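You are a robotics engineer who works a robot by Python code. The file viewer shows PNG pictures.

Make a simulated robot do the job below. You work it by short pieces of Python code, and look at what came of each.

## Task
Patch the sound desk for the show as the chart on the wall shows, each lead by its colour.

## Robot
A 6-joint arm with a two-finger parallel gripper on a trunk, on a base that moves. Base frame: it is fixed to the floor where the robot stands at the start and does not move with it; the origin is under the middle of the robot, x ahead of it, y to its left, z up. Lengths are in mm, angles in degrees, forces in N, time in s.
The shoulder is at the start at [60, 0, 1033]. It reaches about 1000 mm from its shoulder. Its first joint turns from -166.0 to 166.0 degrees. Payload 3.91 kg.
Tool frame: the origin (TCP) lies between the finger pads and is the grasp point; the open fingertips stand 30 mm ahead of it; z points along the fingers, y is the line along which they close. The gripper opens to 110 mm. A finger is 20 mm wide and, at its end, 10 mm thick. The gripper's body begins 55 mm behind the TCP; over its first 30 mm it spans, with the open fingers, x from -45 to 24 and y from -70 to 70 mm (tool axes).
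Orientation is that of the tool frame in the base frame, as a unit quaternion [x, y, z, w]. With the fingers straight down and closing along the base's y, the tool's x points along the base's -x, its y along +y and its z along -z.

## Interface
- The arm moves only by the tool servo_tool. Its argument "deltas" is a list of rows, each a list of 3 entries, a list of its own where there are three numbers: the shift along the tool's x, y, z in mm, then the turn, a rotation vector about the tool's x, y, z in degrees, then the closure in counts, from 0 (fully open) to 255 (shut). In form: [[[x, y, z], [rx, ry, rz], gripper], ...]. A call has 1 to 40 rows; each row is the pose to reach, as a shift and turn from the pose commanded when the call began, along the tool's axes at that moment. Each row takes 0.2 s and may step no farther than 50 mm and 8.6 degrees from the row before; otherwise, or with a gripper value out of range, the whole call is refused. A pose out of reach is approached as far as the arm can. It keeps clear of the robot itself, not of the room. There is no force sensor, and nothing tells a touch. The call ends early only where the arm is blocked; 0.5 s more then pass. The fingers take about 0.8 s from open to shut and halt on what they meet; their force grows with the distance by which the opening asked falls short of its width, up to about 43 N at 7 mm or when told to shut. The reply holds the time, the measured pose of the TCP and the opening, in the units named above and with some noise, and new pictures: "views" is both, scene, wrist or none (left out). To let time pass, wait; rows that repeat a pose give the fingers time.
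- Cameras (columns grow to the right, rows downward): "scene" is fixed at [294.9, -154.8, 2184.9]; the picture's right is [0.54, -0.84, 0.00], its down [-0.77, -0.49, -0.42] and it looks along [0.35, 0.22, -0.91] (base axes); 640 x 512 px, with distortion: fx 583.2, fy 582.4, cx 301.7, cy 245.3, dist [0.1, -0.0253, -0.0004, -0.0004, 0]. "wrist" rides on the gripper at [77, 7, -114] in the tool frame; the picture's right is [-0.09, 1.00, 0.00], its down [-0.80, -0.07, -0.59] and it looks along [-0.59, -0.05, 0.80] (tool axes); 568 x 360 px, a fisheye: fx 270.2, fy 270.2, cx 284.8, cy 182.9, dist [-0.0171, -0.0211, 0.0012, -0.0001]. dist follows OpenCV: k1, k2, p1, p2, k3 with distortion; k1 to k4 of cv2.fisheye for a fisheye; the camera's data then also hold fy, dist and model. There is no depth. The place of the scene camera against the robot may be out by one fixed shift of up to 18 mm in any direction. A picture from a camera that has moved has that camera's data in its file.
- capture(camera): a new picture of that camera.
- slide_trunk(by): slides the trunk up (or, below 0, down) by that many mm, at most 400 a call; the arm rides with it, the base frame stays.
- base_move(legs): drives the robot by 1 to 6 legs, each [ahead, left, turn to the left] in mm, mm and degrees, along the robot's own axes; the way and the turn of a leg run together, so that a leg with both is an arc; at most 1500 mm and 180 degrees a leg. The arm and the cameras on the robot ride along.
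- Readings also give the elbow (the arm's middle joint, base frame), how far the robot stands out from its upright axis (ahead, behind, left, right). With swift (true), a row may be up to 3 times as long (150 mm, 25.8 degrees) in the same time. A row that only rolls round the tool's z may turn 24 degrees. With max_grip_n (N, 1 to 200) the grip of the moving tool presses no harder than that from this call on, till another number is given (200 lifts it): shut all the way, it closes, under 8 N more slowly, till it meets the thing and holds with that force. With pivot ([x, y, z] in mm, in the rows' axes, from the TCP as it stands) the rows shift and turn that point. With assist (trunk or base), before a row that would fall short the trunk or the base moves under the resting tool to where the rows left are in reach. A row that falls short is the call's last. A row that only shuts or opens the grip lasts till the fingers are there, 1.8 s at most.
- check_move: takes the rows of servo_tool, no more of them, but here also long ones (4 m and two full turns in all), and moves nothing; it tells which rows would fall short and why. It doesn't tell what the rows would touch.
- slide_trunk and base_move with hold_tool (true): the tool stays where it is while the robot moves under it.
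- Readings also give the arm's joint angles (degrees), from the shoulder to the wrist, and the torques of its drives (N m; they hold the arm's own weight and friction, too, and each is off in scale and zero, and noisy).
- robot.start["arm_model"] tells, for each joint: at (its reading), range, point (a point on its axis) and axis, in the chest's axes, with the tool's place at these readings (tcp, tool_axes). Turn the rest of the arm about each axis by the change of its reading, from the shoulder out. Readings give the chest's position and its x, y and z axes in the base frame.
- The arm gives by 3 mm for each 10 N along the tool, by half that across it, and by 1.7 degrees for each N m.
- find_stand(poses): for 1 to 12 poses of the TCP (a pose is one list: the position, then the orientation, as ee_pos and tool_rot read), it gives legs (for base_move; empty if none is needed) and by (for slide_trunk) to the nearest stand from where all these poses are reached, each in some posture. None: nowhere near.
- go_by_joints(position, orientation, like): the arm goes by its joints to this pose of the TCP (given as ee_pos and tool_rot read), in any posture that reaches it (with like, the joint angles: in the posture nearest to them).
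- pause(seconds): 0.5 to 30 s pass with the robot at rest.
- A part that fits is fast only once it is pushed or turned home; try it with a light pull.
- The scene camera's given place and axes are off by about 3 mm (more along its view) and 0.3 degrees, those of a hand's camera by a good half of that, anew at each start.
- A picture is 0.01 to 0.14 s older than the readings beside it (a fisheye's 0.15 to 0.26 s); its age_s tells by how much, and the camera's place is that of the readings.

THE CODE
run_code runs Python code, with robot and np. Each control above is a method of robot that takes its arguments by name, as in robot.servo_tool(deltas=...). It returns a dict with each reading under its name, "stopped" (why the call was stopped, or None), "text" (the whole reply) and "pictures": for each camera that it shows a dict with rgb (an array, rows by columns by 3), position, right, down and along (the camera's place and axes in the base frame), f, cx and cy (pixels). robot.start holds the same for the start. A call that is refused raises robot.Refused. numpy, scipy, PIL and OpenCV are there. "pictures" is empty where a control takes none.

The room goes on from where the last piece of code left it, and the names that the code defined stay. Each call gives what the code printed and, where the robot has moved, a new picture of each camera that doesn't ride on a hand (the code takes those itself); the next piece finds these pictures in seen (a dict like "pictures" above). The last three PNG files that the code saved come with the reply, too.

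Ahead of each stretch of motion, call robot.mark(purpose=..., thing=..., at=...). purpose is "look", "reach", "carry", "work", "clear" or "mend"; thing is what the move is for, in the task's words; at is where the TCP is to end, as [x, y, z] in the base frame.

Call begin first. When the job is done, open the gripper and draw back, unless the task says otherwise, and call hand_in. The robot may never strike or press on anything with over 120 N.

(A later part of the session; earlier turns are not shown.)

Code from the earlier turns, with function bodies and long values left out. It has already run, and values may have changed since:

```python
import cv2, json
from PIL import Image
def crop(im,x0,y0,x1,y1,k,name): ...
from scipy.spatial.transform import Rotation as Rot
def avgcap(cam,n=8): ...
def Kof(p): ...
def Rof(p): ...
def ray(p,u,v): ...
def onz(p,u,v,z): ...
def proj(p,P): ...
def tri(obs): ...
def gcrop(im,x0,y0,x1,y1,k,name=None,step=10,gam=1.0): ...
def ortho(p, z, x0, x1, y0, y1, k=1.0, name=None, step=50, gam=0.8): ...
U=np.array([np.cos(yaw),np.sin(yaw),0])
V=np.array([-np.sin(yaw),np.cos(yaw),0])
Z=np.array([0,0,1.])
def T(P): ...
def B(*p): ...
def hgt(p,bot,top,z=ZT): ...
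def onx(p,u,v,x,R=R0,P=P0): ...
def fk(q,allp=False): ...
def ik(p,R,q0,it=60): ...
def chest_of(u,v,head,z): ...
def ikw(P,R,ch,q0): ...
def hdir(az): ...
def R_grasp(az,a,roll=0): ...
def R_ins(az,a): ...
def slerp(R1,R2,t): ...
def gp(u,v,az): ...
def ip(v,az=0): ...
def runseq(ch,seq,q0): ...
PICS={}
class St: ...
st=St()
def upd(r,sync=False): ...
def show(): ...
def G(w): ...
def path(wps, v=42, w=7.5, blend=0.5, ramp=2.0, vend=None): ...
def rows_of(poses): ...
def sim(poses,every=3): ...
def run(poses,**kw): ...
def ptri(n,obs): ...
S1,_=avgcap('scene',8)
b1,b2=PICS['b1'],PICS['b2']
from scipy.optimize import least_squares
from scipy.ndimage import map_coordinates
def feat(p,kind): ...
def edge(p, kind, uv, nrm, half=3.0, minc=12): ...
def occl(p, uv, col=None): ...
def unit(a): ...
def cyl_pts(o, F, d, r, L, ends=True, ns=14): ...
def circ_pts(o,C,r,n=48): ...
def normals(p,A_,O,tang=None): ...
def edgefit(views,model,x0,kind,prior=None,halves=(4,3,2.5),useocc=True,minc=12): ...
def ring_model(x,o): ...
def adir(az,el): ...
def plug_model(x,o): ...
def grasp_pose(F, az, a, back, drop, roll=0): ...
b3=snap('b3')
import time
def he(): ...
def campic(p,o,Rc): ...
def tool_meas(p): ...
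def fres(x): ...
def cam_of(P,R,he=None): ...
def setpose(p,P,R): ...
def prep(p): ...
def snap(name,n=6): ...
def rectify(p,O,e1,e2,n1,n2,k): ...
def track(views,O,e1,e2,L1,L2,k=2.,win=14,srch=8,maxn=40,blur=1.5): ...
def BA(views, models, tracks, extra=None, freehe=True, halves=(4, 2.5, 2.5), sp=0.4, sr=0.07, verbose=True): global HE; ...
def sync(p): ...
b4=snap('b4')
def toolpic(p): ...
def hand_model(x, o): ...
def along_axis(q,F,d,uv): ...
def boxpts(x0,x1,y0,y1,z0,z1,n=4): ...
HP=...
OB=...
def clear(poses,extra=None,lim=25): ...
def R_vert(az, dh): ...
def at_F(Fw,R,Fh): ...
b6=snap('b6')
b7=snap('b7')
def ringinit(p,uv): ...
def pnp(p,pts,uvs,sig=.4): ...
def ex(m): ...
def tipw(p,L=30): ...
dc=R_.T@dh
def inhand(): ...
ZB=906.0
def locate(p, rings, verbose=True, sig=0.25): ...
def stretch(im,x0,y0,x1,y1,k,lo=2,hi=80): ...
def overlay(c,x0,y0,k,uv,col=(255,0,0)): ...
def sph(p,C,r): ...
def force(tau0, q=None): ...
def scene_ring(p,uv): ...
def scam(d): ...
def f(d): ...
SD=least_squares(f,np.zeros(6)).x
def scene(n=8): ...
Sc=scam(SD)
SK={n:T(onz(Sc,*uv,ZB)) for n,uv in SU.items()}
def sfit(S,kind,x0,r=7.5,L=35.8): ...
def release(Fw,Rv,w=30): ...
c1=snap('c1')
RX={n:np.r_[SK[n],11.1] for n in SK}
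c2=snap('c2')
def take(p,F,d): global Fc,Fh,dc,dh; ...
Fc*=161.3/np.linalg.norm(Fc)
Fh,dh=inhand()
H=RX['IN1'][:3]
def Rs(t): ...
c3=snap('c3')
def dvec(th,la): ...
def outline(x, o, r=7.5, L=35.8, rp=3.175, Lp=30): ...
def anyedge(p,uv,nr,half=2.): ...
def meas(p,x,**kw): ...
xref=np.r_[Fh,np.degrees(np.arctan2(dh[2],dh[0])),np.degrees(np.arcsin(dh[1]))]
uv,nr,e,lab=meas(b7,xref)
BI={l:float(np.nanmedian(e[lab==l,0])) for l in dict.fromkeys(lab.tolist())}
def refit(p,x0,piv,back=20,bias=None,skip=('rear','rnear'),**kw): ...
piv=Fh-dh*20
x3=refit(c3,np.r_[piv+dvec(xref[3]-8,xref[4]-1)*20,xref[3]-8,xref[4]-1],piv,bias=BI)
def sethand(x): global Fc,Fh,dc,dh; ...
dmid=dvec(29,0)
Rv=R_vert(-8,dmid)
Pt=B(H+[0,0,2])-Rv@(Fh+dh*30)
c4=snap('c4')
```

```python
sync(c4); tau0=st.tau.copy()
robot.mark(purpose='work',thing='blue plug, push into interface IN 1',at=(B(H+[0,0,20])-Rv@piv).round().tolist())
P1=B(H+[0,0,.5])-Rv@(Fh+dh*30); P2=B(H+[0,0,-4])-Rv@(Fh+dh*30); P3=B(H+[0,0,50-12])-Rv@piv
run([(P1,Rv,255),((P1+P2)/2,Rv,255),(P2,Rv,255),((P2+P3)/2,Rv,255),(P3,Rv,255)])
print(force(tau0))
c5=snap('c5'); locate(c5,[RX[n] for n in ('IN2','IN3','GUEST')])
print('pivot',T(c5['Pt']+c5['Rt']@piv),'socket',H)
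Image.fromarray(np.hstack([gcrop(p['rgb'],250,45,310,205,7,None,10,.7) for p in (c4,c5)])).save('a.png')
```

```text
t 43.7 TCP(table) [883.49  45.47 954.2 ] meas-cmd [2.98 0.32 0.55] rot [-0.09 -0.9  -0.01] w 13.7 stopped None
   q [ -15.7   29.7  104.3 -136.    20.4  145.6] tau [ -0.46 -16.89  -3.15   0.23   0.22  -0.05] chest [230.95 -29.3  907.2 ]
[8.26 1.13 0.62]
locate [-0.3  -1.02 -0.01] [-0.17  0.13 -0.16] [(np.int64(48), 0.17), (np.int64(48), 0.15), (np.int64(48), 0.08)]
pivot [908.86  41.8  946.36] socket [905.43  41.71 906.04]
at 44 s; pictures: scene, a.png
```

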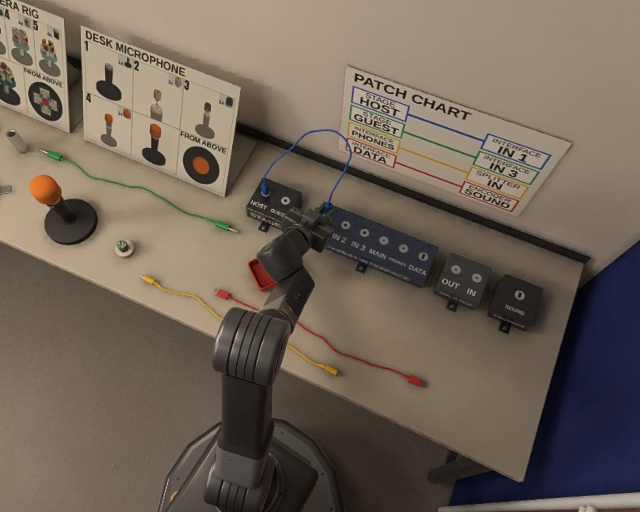

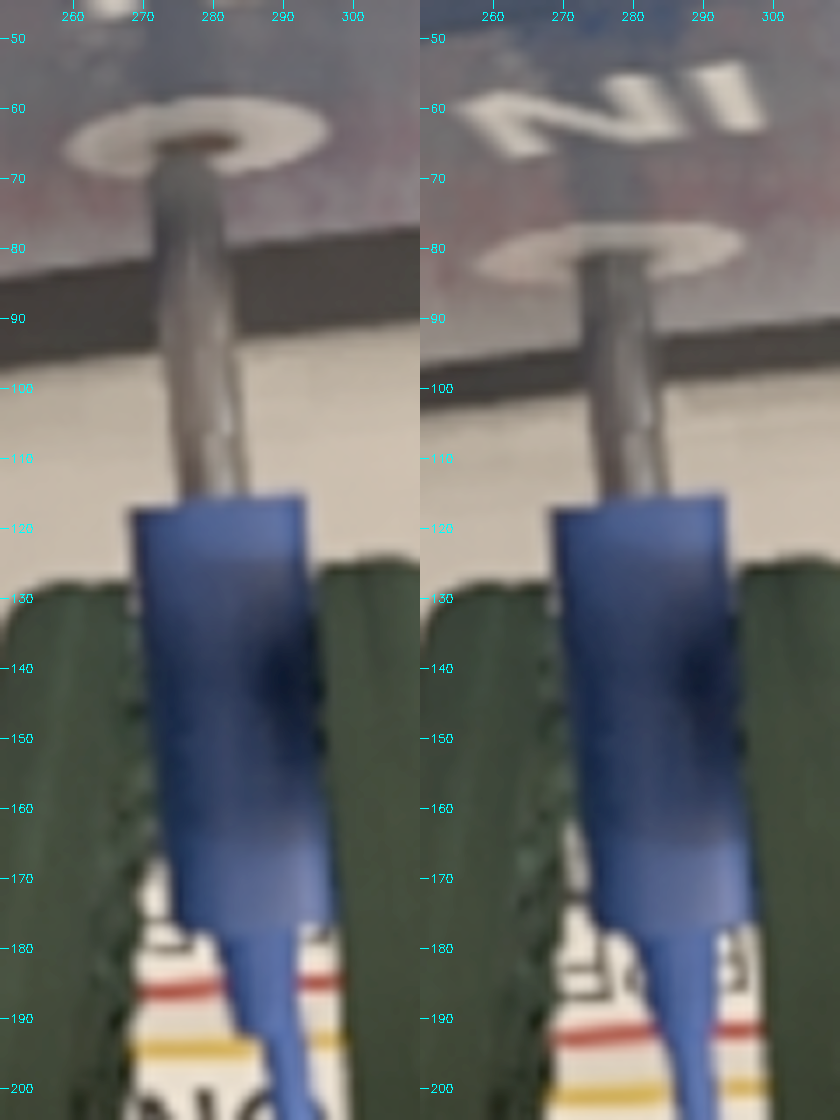

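```python
def drawbox(c,S,P,R,x0,y0,k,ctr,half,Rb):
    cs=np.array([[a,b,d] for a in (-1,1) for b in (-1,1) for d in (-1,1)]); uv=proj(S,P+(ctr+(cs*half)@Rb.T)@R.T); px=((uv-[x0,y0]+.5)*k).round().astype(int)
    for i in range(8):
        for j in range(i):
            if np.abs(cs[i]-cs[j]).sum()==2: cv2.line(c,tuple(px[i].tolist()),tuple(px[j].tolist()),(255,0,0),1)
o_,R_=cam_of(np.zeros(3),np.eye(3))
S1c=scam(SD); S1c['rgb']=S1['rgb']
c=gcrop(S1c['rgb'],370,160,430,225,14,None,10,.55)
drawbox(c,S1c,b1['Pt'],b1['Rt'],370,160,14,o_-R_[:,2]*13,np.array([13,13,13]),R_)
overlay(c,370,160,14,proj(S1c,[b1['Pt']+b1['Rt']@np.array([x,y,30]) for x in (-10,10) for y in (-22.5,22.5)]))
Image.fromarray(c).save('a.png')
S4=scene(); gcrop(S4['rgb'],235,190,345,300,9,'b.png',10,.55)
c5['rgb'].shape
gcrop(c5['rgb'],0,0,568,360,2,'c.png',20,.8)
```

```text
at 44 s; pictures: a.png, b.png, c.png
```

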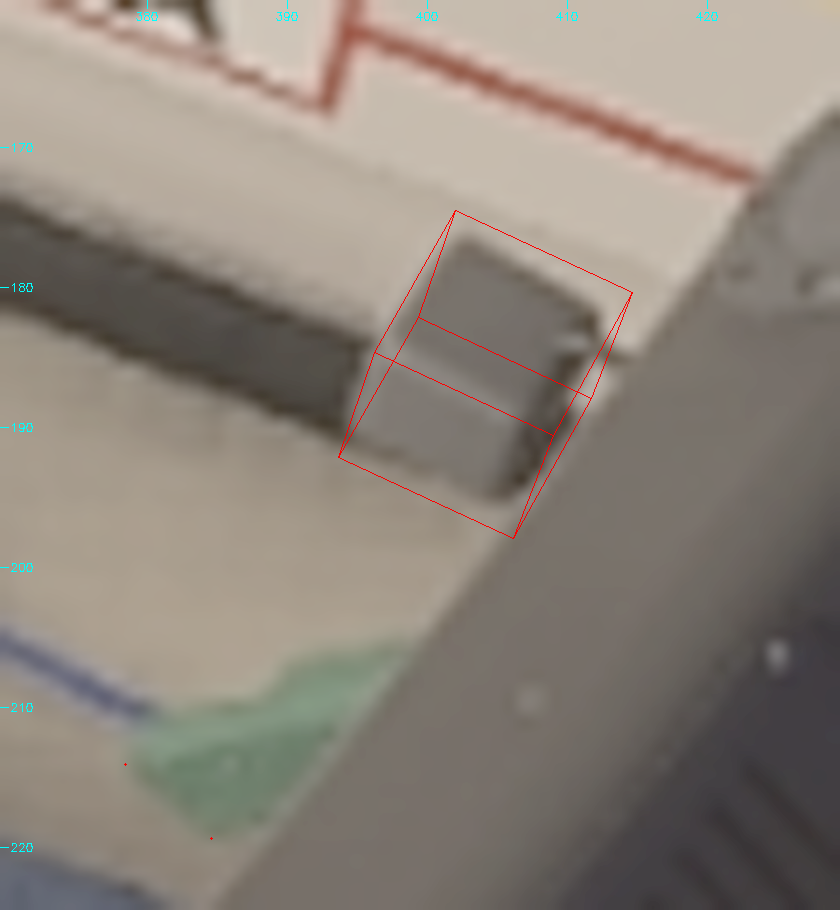

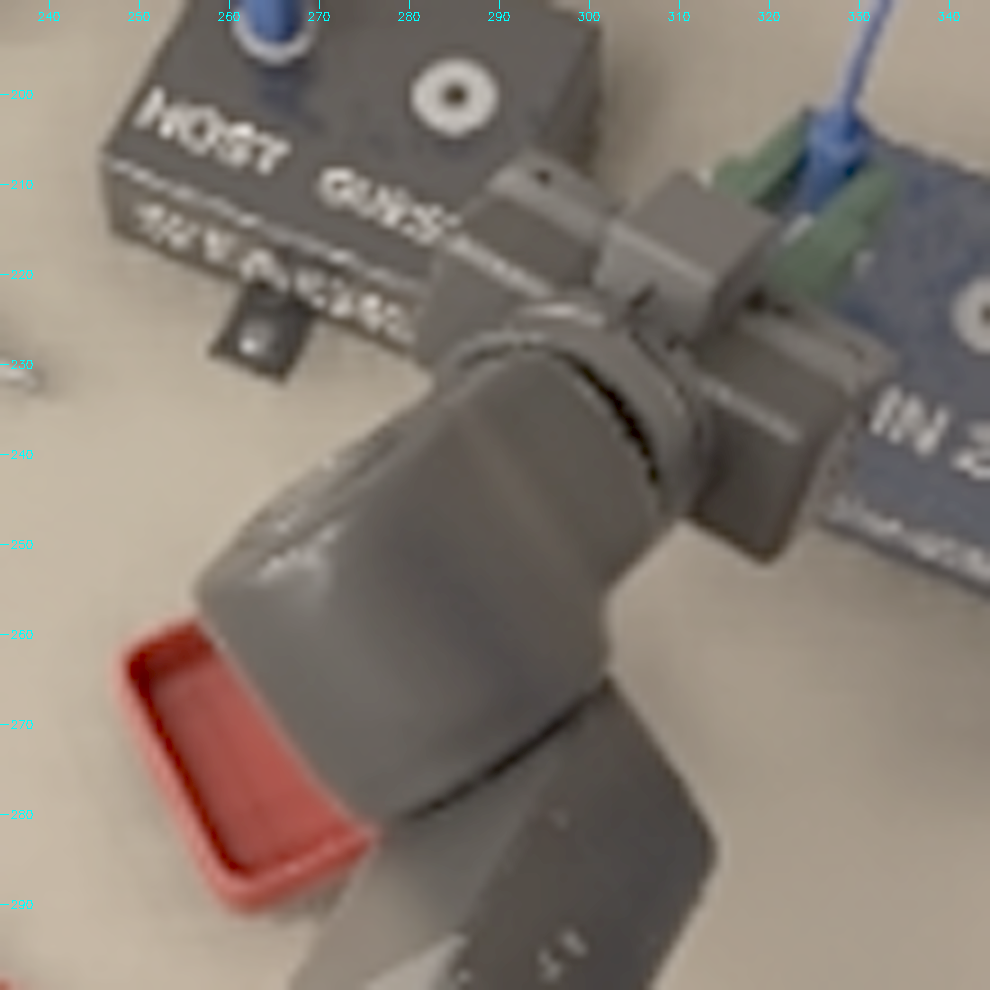

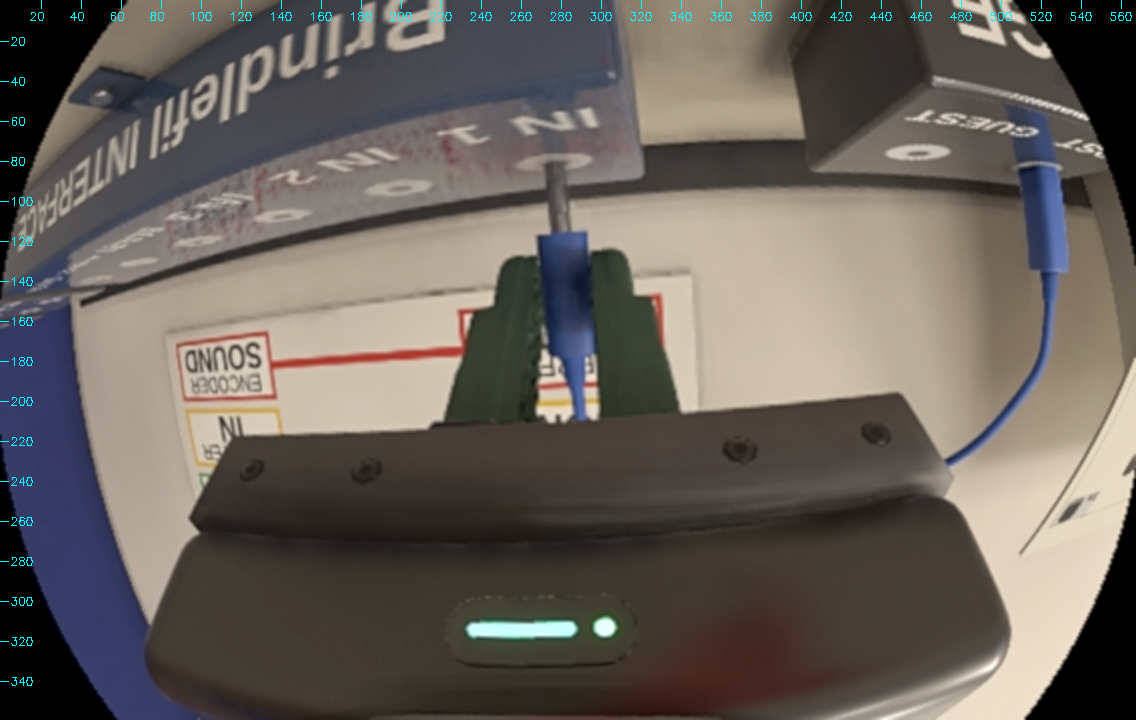

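```python
HP['body']=np.r_[boxpts(-25,24,-65,65,-85,-55),boxpts(-45,-24,-18,18,-90,-55,3)]; HP['back']=boxpts(-30,32,-65,65,-135,-85)
HP['cam']=o_+boxpts(-13,13,-13,13,-27,0,3)@R_.T
OB['tray']=(672,797,49,168,860,888); del OB['host plug']
dv=unit(dh*[1,0,1]); Rv=R_vert(-11,dv)
def at_P(Fw,R): return B(Fw)+Z*20-R@piv
ps=path([(at_P(H+[0,0,15],Rv),Rv,None,4),(at_P(H+[0,0,3],Rv),Rv,None,6),(at_P(H+[0,0,-6],Rv),Rv,None,3)],w=1.5,ramp=1); sim(ps,2); clear(ps)
assert ikw(*ps[-1][:2],st.ch,st.q)[0][4]>-160
run(ps); print(force(tau0))
c6=snap('c6'); locate(c6,[RX[n] for n in ('GUEST',)])
print('front',tipw(c6,0),'socket',H)
gcrop(c6['rgb'],245,80,320,200,8,'a.png',10,.6)
```

```text
0 [880.  45. 953.] [ -16.   30.  105. -134.   21.  144.] e0.0
   2 [880.  46. 950.] [ -17.   30.  106. -134.   25.  146.] e0.0
   4 [880.  47. 943.] [ -18.   31.  106. -136.   28.  148.] e0.0
   6 [880.  47. 935.] [ -17.   32.  106. -137.   28.  150.] e0.0
   8 [880.  47. 929.] [ -17.   33.  106. -138.   29.  151.] e0.0
   9 [880.  47. 928.] [ -17.   33.  106. -139.   29.  152.] e0.0
clear {('fing', 'iface'): (1.1, 9), ('cam', 'tray'): (1.9, 9)}
t 46.0 TCP(table) [879.63  46.79 932.9 ] meas-cmd [-0.55  0.23  4.86] rot [-0.11 -1.29 -0.09] w 13.7 stopped None
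   q [ -17.2   33.1  106.2 -139.9   30.1  152.9] tau [ -0.76 -11.09  -1.34   0.31  -1.11  -0.08] chest [229.43 -30.1  907.6 ]
[ 2.88 -0.1   9.83]
locate [ 0.3  -0.17 -0.08] [-0.24  0.24 -0.01] [(np.int64(39), 0.31)]
front (array([905.98,  42.09, 907.29]), array([ 0.02, -0.02, -1.  ])) socket [905.43  41.71 906.04]
at 46 s; pictures: scene, a.png
```

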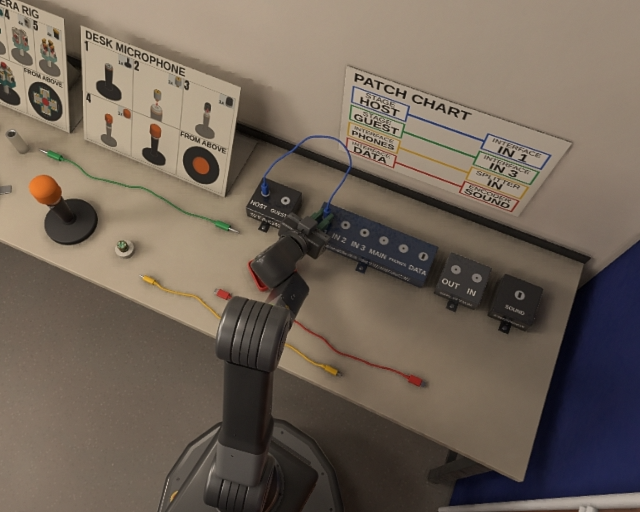

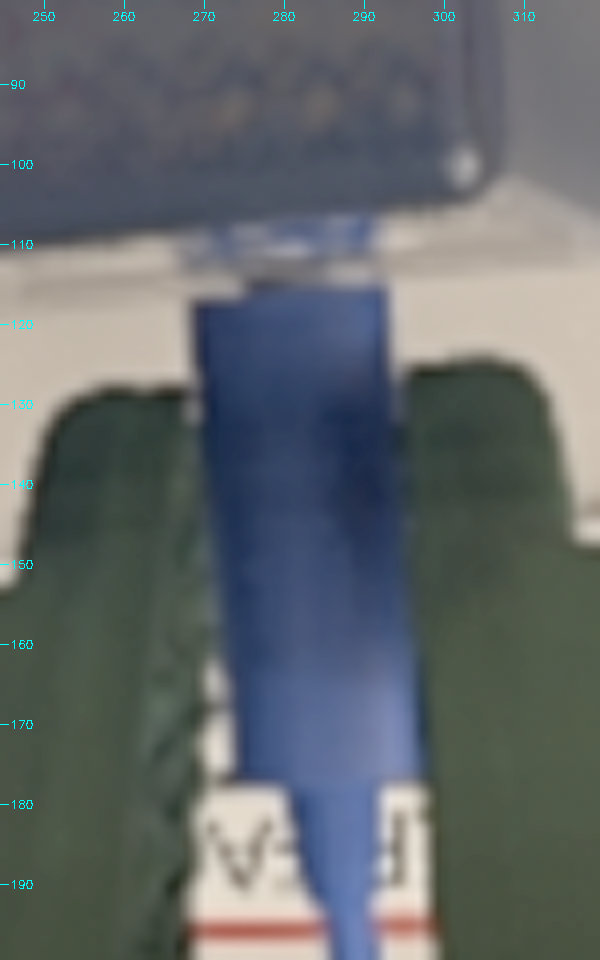

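```python
Rp=Rot.from_rotvec(np.cross(Z,hdir(-11))*np.radians(1.3)).as_matrix()@Rv
def at_Ff(Fw,R): return B(Fw)-R@Fh
base=T(at_P(H,Rv)+Rv@Fh)
run(path([(at_Ff(base+[0,0,-10],Rp),Rp,None,2.5)],w=1,ramp=.5)); print(force(tau0))
c7=snap('c7'); locate(c7,[RX[n] for n in ('GUEST',)])
print('front',tipw(c7,0),'socket',H)
Image.fromarray(np.hstack([gcrop(p['rgb'],245,80,320,200,8,None,10,.6) for p in (c6,c7)])).save('b.png')
```

```text
t 46.7 TCP(table) [879.84  46.86 932.8 ] meas-cmd [-0.96  0.42  8.18] rot [-0.22 -2.24 -0.45] w 13.7 stopped None
   q [ -17.5   33.3  106.  -138.5   29.8  151.8] tau [-1.62 -6.2   0.97  0.28 -2.33 -0.03] chest [228.5  -30.28 907.7 ]
[ 0.55 -1.83 17.84]
locate [ 0.14 -0.05 -0.7 ] [-0.12  0.17 -0.01] [(np.int64(37), 0.21)]
front (array([905.71,  42.  , 905.98]), array([ 0.01, -0.01, -1.  ])) socket [905.43  41.71 906.04]
at 47 s; pictures: scene, b.png
```

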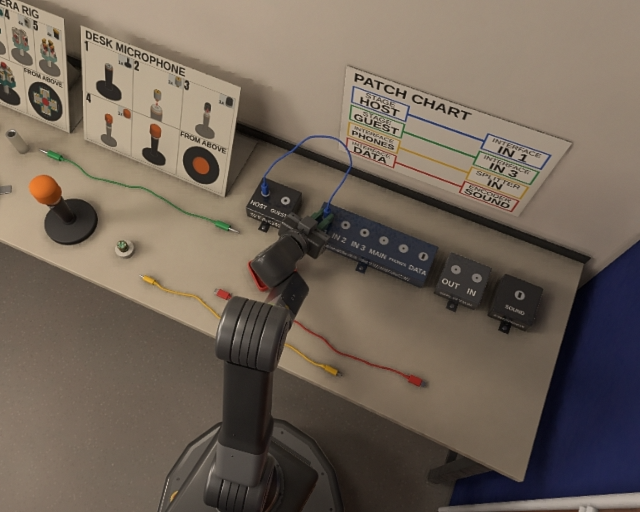

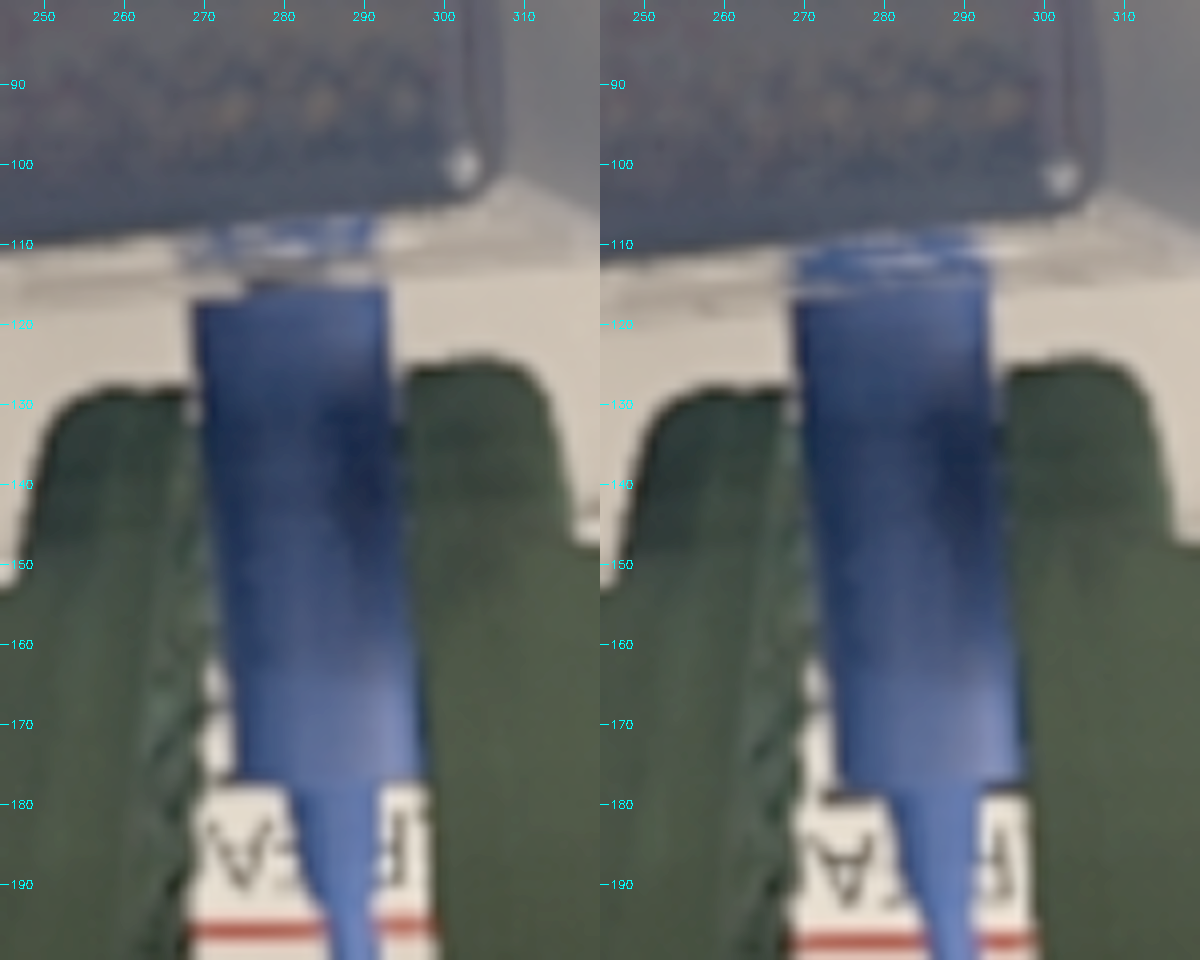

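```python
run(path([(at_Ff(base+[0,0,2],Rv),Rv,None,5)],w=1,ramp=.5)); print(force(tau0))
c8=snap('c8'); locate(c8,[RX[n] for n in ('GUEST',)])
print('front',tipw(c8,0),'socket',H)
Image.fromarray(np.hstack([gcrop(p['rgb'],245,80,320,200,8,None,10,.6) for p in (c7,c8)])).save('b.png')
S5=scene()
a=gcrop(Sc['rgb'],205,278,245,308,16,None,10,.7); b=gcrop(Sc['rgb'],395,365,435,395,16,None,10,.7)
Image.fromarray(np.hstack([a,b])).save('a.png')
gcrop(PICS['b1']['rgb'],130,0,170,40,16,'c.png',10,.8)
```

```text
t 47.6 TCP(table) [880.03  46.73 933.3 ] meas-cmd [-0.15  0.17 -2.74] rot [-0.01 -0.12 -0.16] w 13.7 stopped None
   q [ -17.5   32.7  106.1 -137.2   28.8  150.4] tau [ -0.91 -20.63  -8.54  -0.14   1.79  -0.06] chest [230.75 -30.08 906.4 ]
[ 1.   -0.62 -6.32]
locate [ 0.37 -0.23 -0.25] [-0.15  0.09 -0.01] [(np.int64(40), 0.2)]
front (array([905.73,  41.87, 906.3 ]), array([-0.  , -0.02, -1.  ])) socket [905.43  41.71 906.04]
at 48 s; pictures: scene, b.png, a.png, c.png
```

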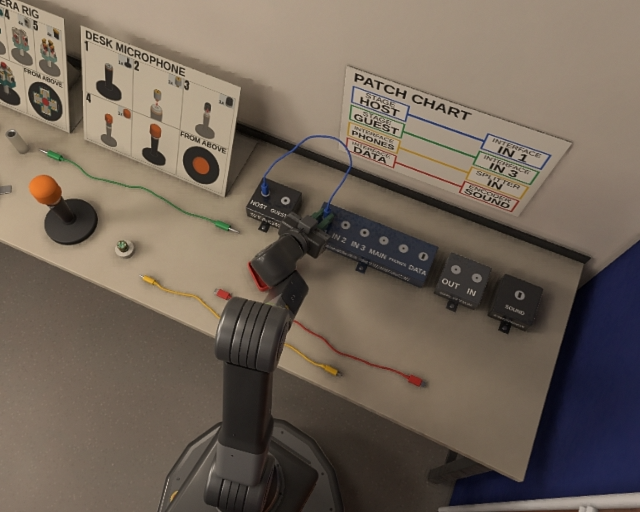

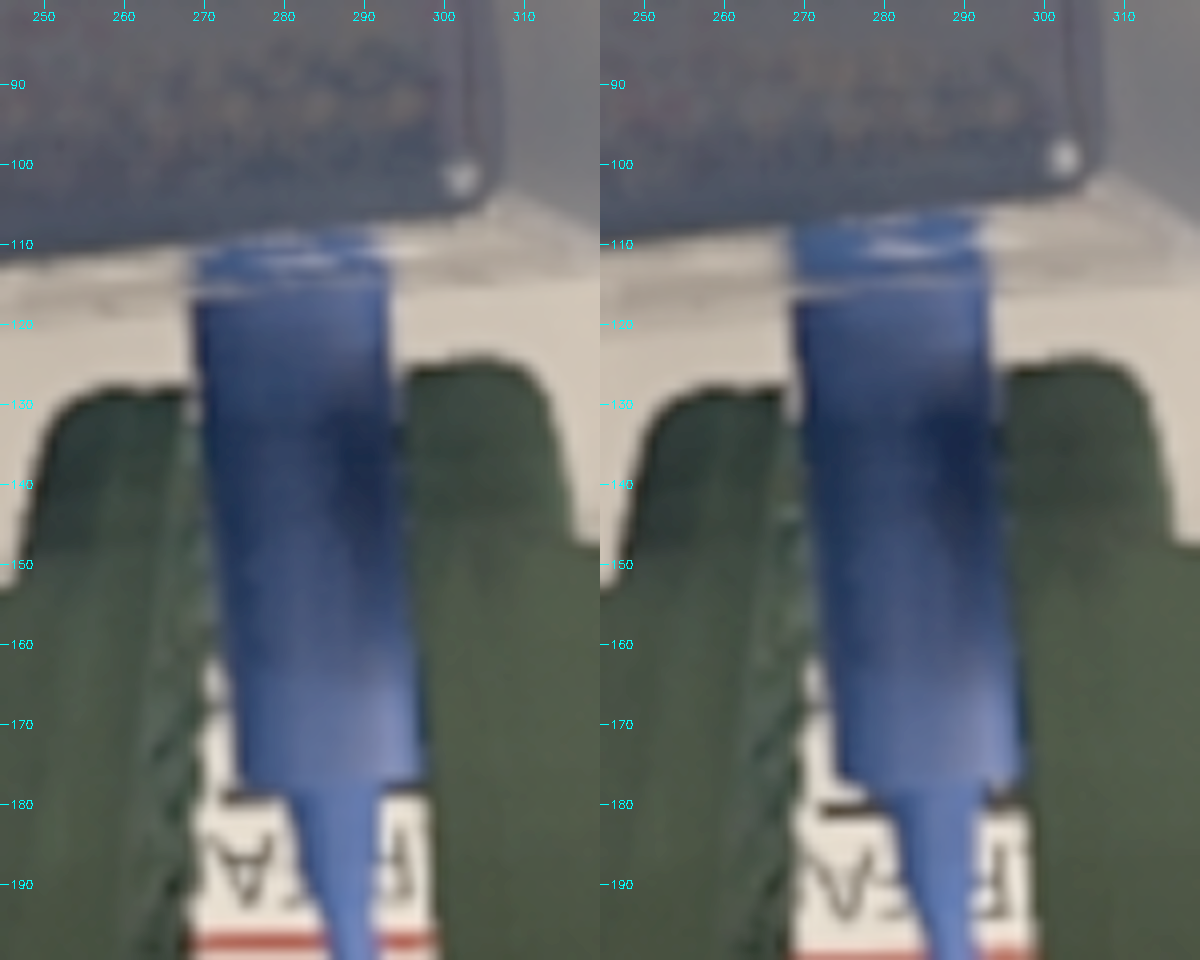

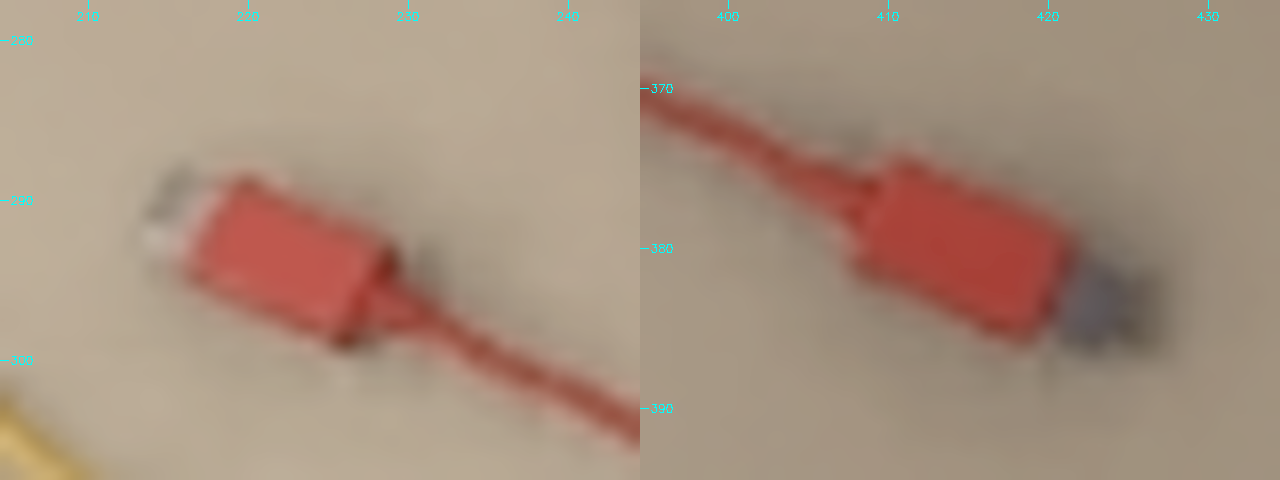

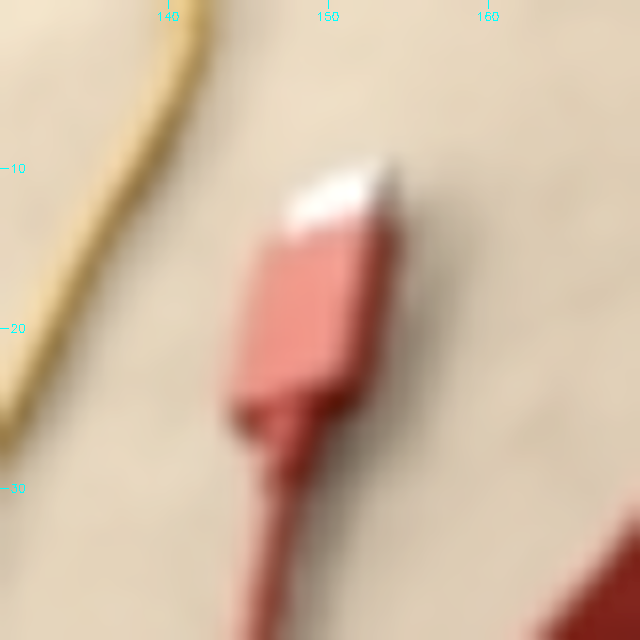

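```python
def box_pts(o,F,d,n,W,Ht,L):
    s_=np.cross(n,d); A_=[];O=[]
    for sg in (1,-1):
        zz=-1 if (o-(F+sg*s_*W/2))@(sg*s_)>0 else 1
        for t in np.linspace(.15,.85,10): A_.append(F-d*L*t+sg*s_*W/2+zz*n*Ht/2); O.append(sg*s_)
    for E,dd,ts in ((F,d,(-.42,-.3,-.15,.15,.3,.42)),(F-d*L,-d,(-.42,-.37,-.32,.32,.37,.42))):
        zz=-1 if (o-E)@dd>0 and dd is not d else 1
        for t in ts: A_.append(E+s_*W*t+zz*n*Ht/2); O.append(dd)
    return np.array(A_),np.array(O)
def usb_model(x,o):
    d=adir(x[3],x[4]); n=unit(Z-d*d[2]); n=Rot.from_rotvec(d*np.radians(x[8])).apply(n)
    return box_pts(o,B(x[:3]),d,n,x[5],x[7],x[6])
Fr=T(onz(S5,420,382.5,864)); Rr=T(onz(S5,409,377.7,864)); print(Fr,Rr)
xr,info,_=edgefit([S5],usb_model,np.r_[Fr,-90,0,16,26,8,0],'red',prior=lambda x:[(x[2]-864)*5,x[4]*5,(x[7]-8)*5,x[8]*5],halves=(2.2,1.8),useocc=False); print(xr,info)
print('blue wall',[T(c3['position']+ray(c3,*uv)*(1075.6-T(c3['position'])[0])/T(ray(c3,*uv))[0]) for uv in ((38.5,170),(40,200),(42,146))])
for z in (1100,1130,1160): print('arch',z,T(onz(S5,351,160,z)),T(onz(S5,322,136,z)))
A=52
Pg,Rg=grasp_pose(B(xr[:3]),xr[3],A,17,3)
rel=release(base,Rv)
_sv=(st.Pc,st.Rc,st.g); st.Pc,st.Rc,st.g=rel[-1]
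Rm=slerp(Rv,Rg,.5)
ps=path([(st.Pc+B(-45,8,40),slerp(Rv,Rg,.03),None,30),(B(740,-90,1000),Rm,G(32)),(Pg+B(3,25,60),Rg),(Pg+B(0,10,42),Rg,None,20)])
st.Pc,st.Rc,st.g=_sv
sim(ps); clear(ps[2:])
```

```text
[ 631.27 -304.87  864.  ] [ 631.03 -279.34  864.  ]
[ 631.11 -306.17  864.    -89.82   -0.     15.35   26.77    8.     -0.  ] [(32, 0.08)]
blue wall [array([1075.6 , -612.41,  926.22]), array([1075.6 , -617.83, 1001.14]), array([1075.6 , -584.42,  870.13])]
arch 1100 [ 959.99   13.99 1100.  ] [ 991.6    96.74 1100.  ]
arch 1130 [ 940.96    8.43 1130.  ] [ 971.69   88.87 1130.  ]
arch 1160 [ 921.93    2.88 1160.  ] [ 951.77   81.01 1160.  ]
   0 [875.  48. 939.] [ -18.   31.  107. -136.   28.  149.] e0.0
   3 [826.  40. 977.] [ -20.   21.  112. -115.   22.  120.] e0.0
   6 [794.  -8. 985.] [-23.  16. 110. -60.  23.  50.] e0.0
   9 [762. -56. 993.] [-21.  13. 104. -33.  39.   5.] e0.0
   12 [ 730. -104.  992.] [-17.  12. 102. -31.  51. -19.] e0.0
   15 [ 698. -153.  979.] [-14.  14. 105. -37.  59. -35.] e0.0
   18 [ 665. -201.  963.] [-10.  16. 110. -48.  61. -46.] e0.0
   21 [ 634. -249.  944.] [ -4.  19. 118. -64.  61. -51.] e0.0
   23 [ 631. -262.  929.] [ -1.  21. 119. -67.  58. -48.] e0.0
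clear {}
at 48 s; pictures: none, as the robot has not moved
```

```python
robot.mark(purpose='clear',thing='blue plug in interface IN 1',at=ps[2][0].round().tolist())
run(rel+ps[:3])
robot.mark(purpose='reach',thing='red lead, right plug',at=Pg.round().tolist())
run(ps[3:])
d1=snap('d1')
gcrop(d1['rgb'],0,0,568,360,2,'a.png',20,.8)
gcrop(d1['rgb'],245,80,325,200,9,'b.png',10,.8)
```

```text
t 49.5 TCP(table) [838.39  49.9  968.6 ] meas-cmd [-0.94  0.04 -0.31] rot [ 0.05 -0.15  0.12] w 29.9 stopped None
   q [ -19.8   24.6  110.8 -125.8   24.8  135.7] tau [ -0.42 -14.57  -5.89   0.2    1.01  -0.07] chest [230.45 -30.04 906.7 ]
t 54.0 TCP(table) [ 630.48 -261.33  928.2 ] meas-cmd [-0.52  0.36 -1.15] rot [ 0.14  0.02 -0.03] w 32.1 stopped None
   q [ -1.4  21.2 119.4 -67.5  57.8 -48. ] tau [ -0.47 -12.69  -4.27  -0.9    0.78  -0.01] chest [230.29 -30.52 906.7 ]
at 54 s; pictures: scene, a.png, b.png
```

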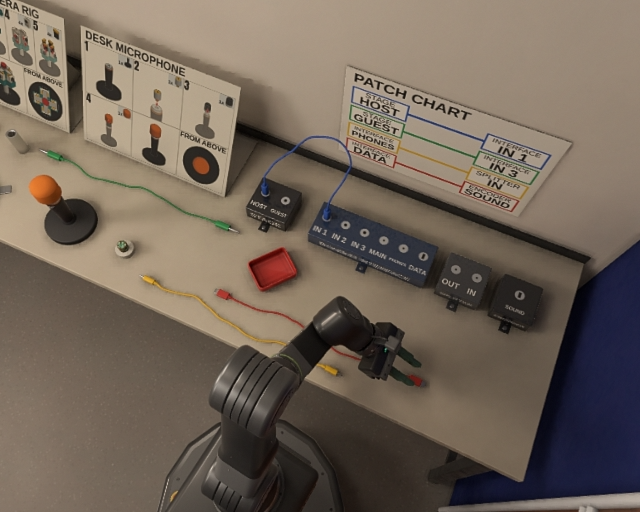

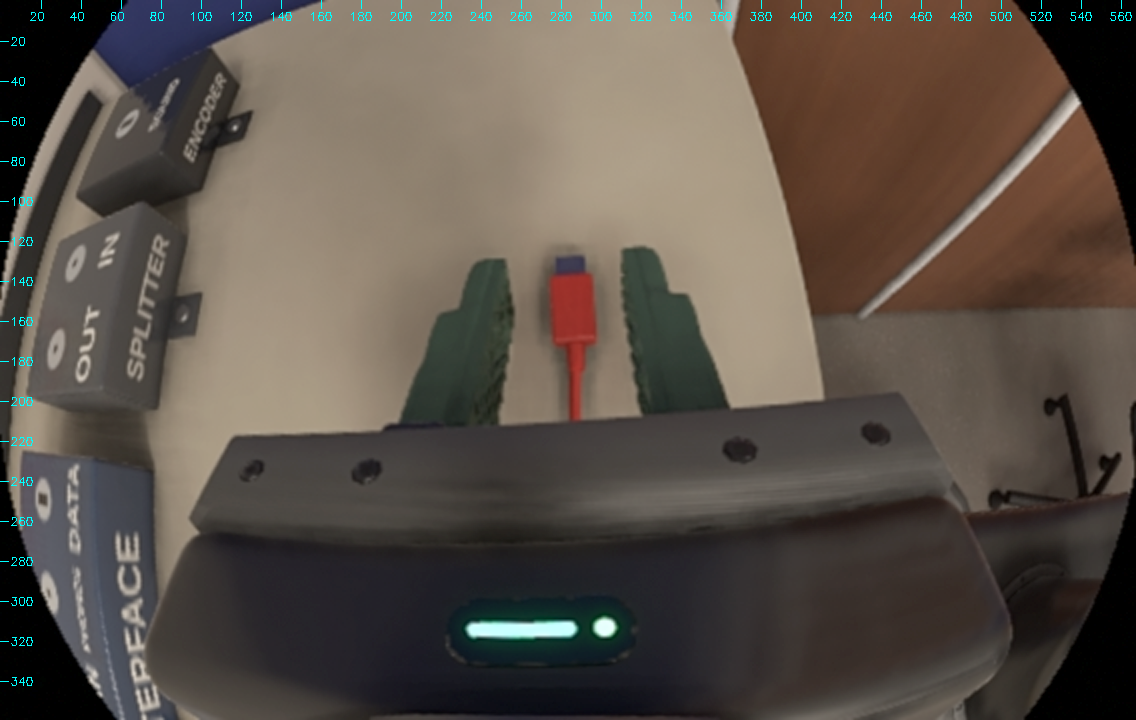

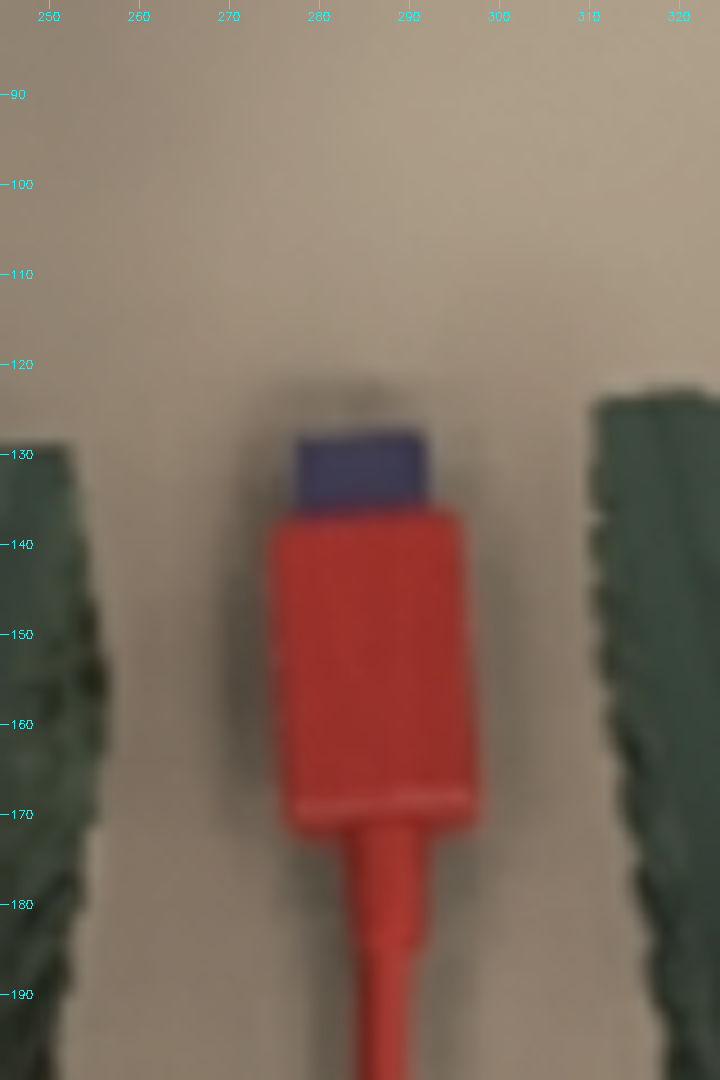

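```python
print('readings',T(d1['Pm']))
locate(d1,[RX[n] for n in ('OUT','IN','SOUND','DATA')])
pr=lambda x:[(x[2]-x[7]/2-859.8)*10,x[4]*5,(x[7]-8)*2,x[8]*5]
xr1,info,_=edgefit([d1],usb_model,xr,'red',prior=pr,halves=(3,2.5,2)); print(xr1,info)
print('shell',[T(onz(d1,*uv,866.05)) for uv in ((277.3,128.2),(291.8,127.2))],'rear top edge',T(onz(d1,287,168.6,867.8)))
a=stretch(c1['rgb'],415,95,455,138,14,1,99); b=stretch(c2['rgb'],452,92,492,135,14,1,99)
Image.fromarray(np.hstack([a,b])).save('a.png')
for p,cs in ((c1,((427,110.5),(443.7,114),(443.7,122.7),(426.3,118.7))),):
    print([T(onz(p,*uv,ZB)) for uv in cs])
```

```text
readings [ 630.57 -260.23  928.25]
locate [-0.51  1.56  2.15] [-0.01 -0.01  0.05] [(np.int64(48), 0.04), (np.int64(48), 0.05), (np.int64(48), 0.13)]
[ 630.77 -306.12  863.8   -89.77    0.     16.37   26.99    8.      0.  ] [(32, 0.06)]
shell [array([ 636.33, -314.54,  866.05]), array([ 624.81, -314.4 ,  866.05])] rear top edge [ 630.49 -279.59  867.8 ]
[array([ 910.27, -211.14,  906.  ]), array([ 897.23, -211.22,  906.  ]), array([ 897.09, -205.31,  906.  ]), array([ 910.64, -205.59,  906.  ])]
at 54 s; pictures: a.png
```

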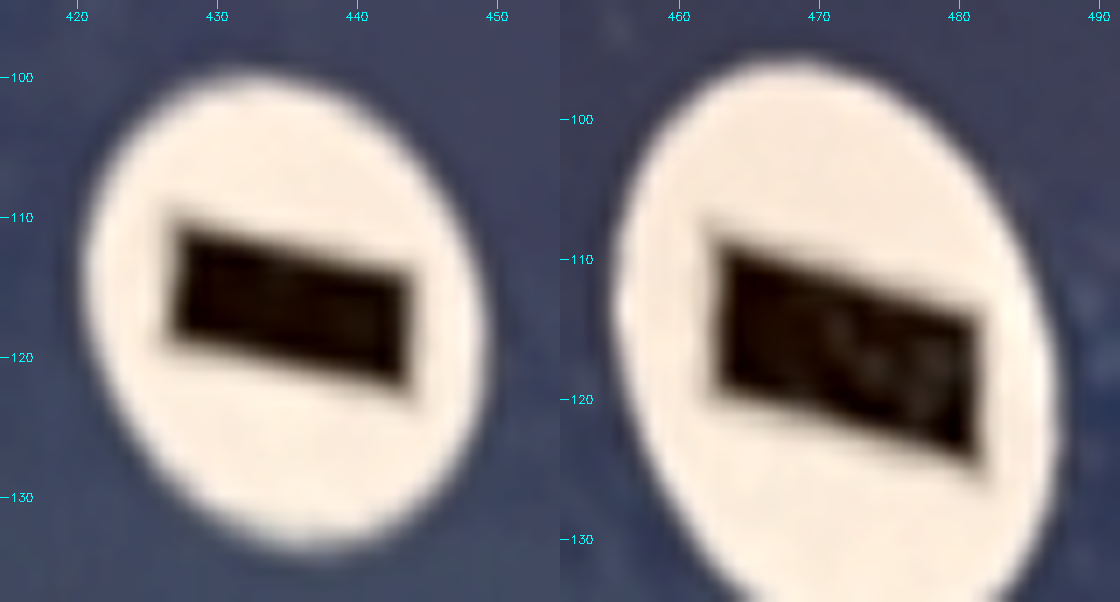

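```python
def visible(p,x,minb=2.2):
    uv=proj(p,ring_model(x,None)[0]); ok=~occl(p,uv)&(uv[:,0]>4)&(uv[:,0]<563)&(uv[:,1]>4)&(uv[:,1]<355)&(np.hypot(uv[:,0]-284.8,uv[:,1]-182.9)<274)
    c=(B(x[:3])-p['position'])@Rof(p)
    sv=np.linalg.svd(uv-uv.mean(0),compute_uv=False)/np.sqrt(24)
    return c[2]>0 and ok.sum()>20 and sv[1]>minb
PL={n:99 for n in RX}   # first picture in which a socket is covered
use={'b1':[],'b2':[],'b3':[],'b4':[],'b5':[],'b6':[],'b7':[],'b8':[],'c1':['HOST'],'c2':['HOST'],'c3':['HOST'],'c4':['HOST','IN1'],'d1':['HOST','IN1']}
def global_ba(use,verbose=True):
    vs=[PICS[n] for n in use]; Ms={}
    for n,x in RX.items():
        v=[PICS[k] for k in use if n not in use[k] and visible(PICS[k],x)]
        Ms[n]=dict(fn=ring_model,x=x.copy(),kind='lum',views=v)
    names=['IN1','IN2','IN3','MAIN','PHONES','DATA']
    def ex(m):
        r=[(m[n][2]-m['IN1'][2])/.05 for n in m if n!='IN1']+[(m[n][3]-m['IN1'][3])/.06 for n in m if n!='IN1']
        d=unit(m['IN1'][:2]-m['SOUND'][:2])
        for i,n in enumerate(names[1:]): r+=list((m['IN1'][:2]-d*50*(i+1)-m[n][:2])/.05)
        r+=list((m['OUT'][:2]-d*50-m['IN'][:2])/.05)+list((m['GUEST'][:2]+d*55-m['HOST'][:2])/.3)
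        for n in ('HOST','GUEST','OUT'): e=m[n][:2]-m['IN1'][:2]; r.append((e[0]*d[1]-e[1]*d[0])/.15)
        r+=[((m[n][1]-m['DATA'][1])-(SK[n][1]-SK['DATA'][1]))/.4 for n in ('OUT','SOUND')]
        return r
    X=BA(vs,Ms,TRK,extra=ex,halves=(2.5,2),sp=.7,sr=.08,verbose=verbose)
    for n in RX: RX[n]=Ms[n]['x'].copy()
    return X
TRK=track([b1,b2,b3,b4,b6],B(840,70,906),U,-V,105,140)+track([b1,b2,b3,b7,c3],B(1075.6,90,935),-V,Z,180,110,k=1.5,srch=10)+track([b7,c3,c1],B(1075.6,-230,935),-V,Z,180,110,k=1.,srch=10)
print(len(TRK)); t0=time.time(); X=global_ba(use); print(time.time()-t0)
```

```text
67
HE [-4.52  1.5   3.02 -0.07 -0.03  0.09] sd [0.18 0.15 0.27 0.04 0.04 0.04]
 view 0 [ 0.86 -0.28 -0.76] [ 0.02  0.01 -0.1 ]
 view 1 [ 1.15 -0.19 -1.28] [-0.01 -0.02 -0.04]
 view 2 [ 0.15  1.05 -1.16] [-0.04 -0.05 -0.  ]
 view 3 [-0.54  0.75  0.08] [ 0.04  0.01 -0.02]
 view 4 [-0.85  0.4   0.13] [0.01 0.01 0.02]
 view 5 [0.36 0.84 1.81] [-0.01 -0.01  0.04]
 view 6 [-0.71  0.16 -0.84] [-0.02 -0.06  0.07]
 view 7 [-0.77 -0.82  0.92] [-0.02 -0.01  0.01]
 view 8 [ 0.08 -0.95  0.42] [-0.02 -0.01 -0.05]
 view 9 [ 0.11 -0.34  0.06] [-0.01 -0.01  0.01]
 view 10 [ 0.6  -0.12  0.01] [-0.02  0.1  -0.02]
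 view 11 [-0.79 -1.49 -0.8 ] [ 0.01  0.01 -0.06]
 view 12 [0.34 1.   1.42] [ 0.04 -0.04  0.04]
HOST [906.62 209.81 905.58  11.01] sd [0.31 0.25 0.29 0.03] [(6, 48, 0.06), (7, 48, 0.09)]
GUEST [906.35 154.46 905.56  11.1 ] sd [0.27 0.22 0.28 0.02] [(5, 37, 0.08), (6, 48, 0.06), (7, 48, 0.07), (10, 48, 0.05), (11, 48, 0.06)]
IN1 [905.61  41.99 905.59  11.09] sd [0.24 0.2  0.28 0.01] [(0, 48, 0.12), (1, 48, 0.05), (2, 48, 0.07), (3, 48, 0.05), (4, 48, 0.06), (5, 48, 0.13), (6, 48, 0.06), (7, 48, 0.1), (10, 48, 0.09)]
IN2 [905.29  -8.02 905.63  11.1 ] sd [0.23 0.2  0.28 0.01] [(0, 48, 0.05), (1, 38, 0.05), (2, 48, 0.06), (3, 41, 0.06), (4, 46, 0.05), (5, 27, 0.08), (6, 48, 0.06), (7, 48, 0.11), (10, 48, 0.14), (11, 48, 0.16)]
IN3 [905.03 -58.01 905.61  11.02] sd [0.23 0.21 0.28 0.03] [(1, 24, 0.05), (6, 48, 0.11), (10, 48, 0.09), (11, 48, 0.11)]
MAIN [ 904.67 -108.03  905.58   11.01] sd [0.24 0.21 0.28 0.04] [(10, 48, 0.08), (11, 47, 0.15)]
PHONES [ 904.41 -158.01  905.57   11.06] sd [0.25 0.21 0.29 0.04] [(8, 23, 0.08), (10, 48, 0.1)]
DATA [ 904.11 -207.98  905.58   11.08] sd [0.27 0.21 0.29 0.03] [(8, 48, 0.07), (9, 48, 0.05)]
OUT [ 903.66 -287.99  905.59   11.11] sd [0.31 0.26 0.29 0.03] [(8, 48, 0.04), (12, 48, 0.05)]
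IN [ 903.35 -337.99  905.58   11.07] sd [0.33 0.26 0.29 0.05] [(12, 48, 0.05)]
SOUND [ 902.72 -437.55  905.6    11.09] sd [0.39 0.34 0.29 0.05] [(12, 48, 0.13)]
tracks [(55, 0.12), (50, 0.09), (31, 0.08), (13, 0.18), (12, 0.2), (38, 0.12), (12, 0.01)]
2.3128609657287598
at 54 s; pictures: none, as the robot has not moved
```

```python
ZB=905.6; ZT=859.4
pr=lambda x:[(x[2]-x[7]/2-ZT)*10,x[4]*5,(x[7]-8)*2,x[8]*5]
xr1,info,_=edgefit([d1],usb_model,xr1,'red',prior=pr,halves=(3,2.5,2)); print(xr1,info)
sync(d1)
Pg,Rg=grasp_pose(B(xr1[:3])-adir(xr1[3],0)*.3,xr1[3],A,16.5,2.8)
tau0=st.tau.copy()
run(path([(Pg+B(0,3,15),Rg,None,25),(Pg,Rg,None,14)]))
d2=snap('d2'); print('readings',T(d2['Pm']),'target',T(Pg)); locate(d2,[RX[n] for n in ('OUT','IN','SOUND','DATA')])
print(edgefit([d2],usb_model,xr1,'red',prior=pr,halves=(4,2.5,2))[:2])
print(edgefit([d1,d2],usb_model,xr1,'red',prior=lambda x:[x[4]*5,(x[7]-8)*2,x[8]*5],halves=(4,2.5,2))[:2])
print('corners',[T(d2['Pt']+d2['Rt']@np.array([-10,y,30])) for y in (-16,16)])
gcrop(d2['rgb'],0,0,568,360,2,'a.png',20,.8)
gcrop(d2['rgb'],245,90,325,210,9,'b.png',10,.8)
```

```text
[ 631.69 -306.56  863.4   -89.67    0.     16.34   26.93    8.      0.  ] [(32, 0.06)]
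t 55.3 TCP(table) [ 631.94 -274.03  886.3 ] meas-cmd [ 0.45 -1.75 -0.65] rot [ 0.03 -0.08 -0.21] w 32.1 stopped None
   q [  2.1  27.1 121.5 -75.2  53.4 -39.5] tau [  0.22 -12.95  -2.21  -0.23   0.57  -0.03] chest [230.21 -30.31 906.8 ]
readings [ 631.1  -273.46  885.57] target [ 631.49 -272.28  886.95]
locate [1.24 0.18 0.74] [0.03 0.   0.08] [(np.int64(48), 0.07), (np.int64(46), 0.12)]
(array([ 631.38, -306.51,  863.4 ,  -88.93,   -0.  ,   16.56,   27.3 ,    8.  ,   -0.  ]), [(32, 0.16)])
(array([ 631.56, -307.89,  860.62,  -89.55,    0.  ,   16.75,   27.47,    8.  ,   -0.  ]), [(32, 0.27), (29, 0.23)])
corners [array([ 648.43, -290.7 ,  859.97]), array([ 616.43, -290.8 ,  859.93])]
at 55 s; pictures: scene, a.png, b.png
```

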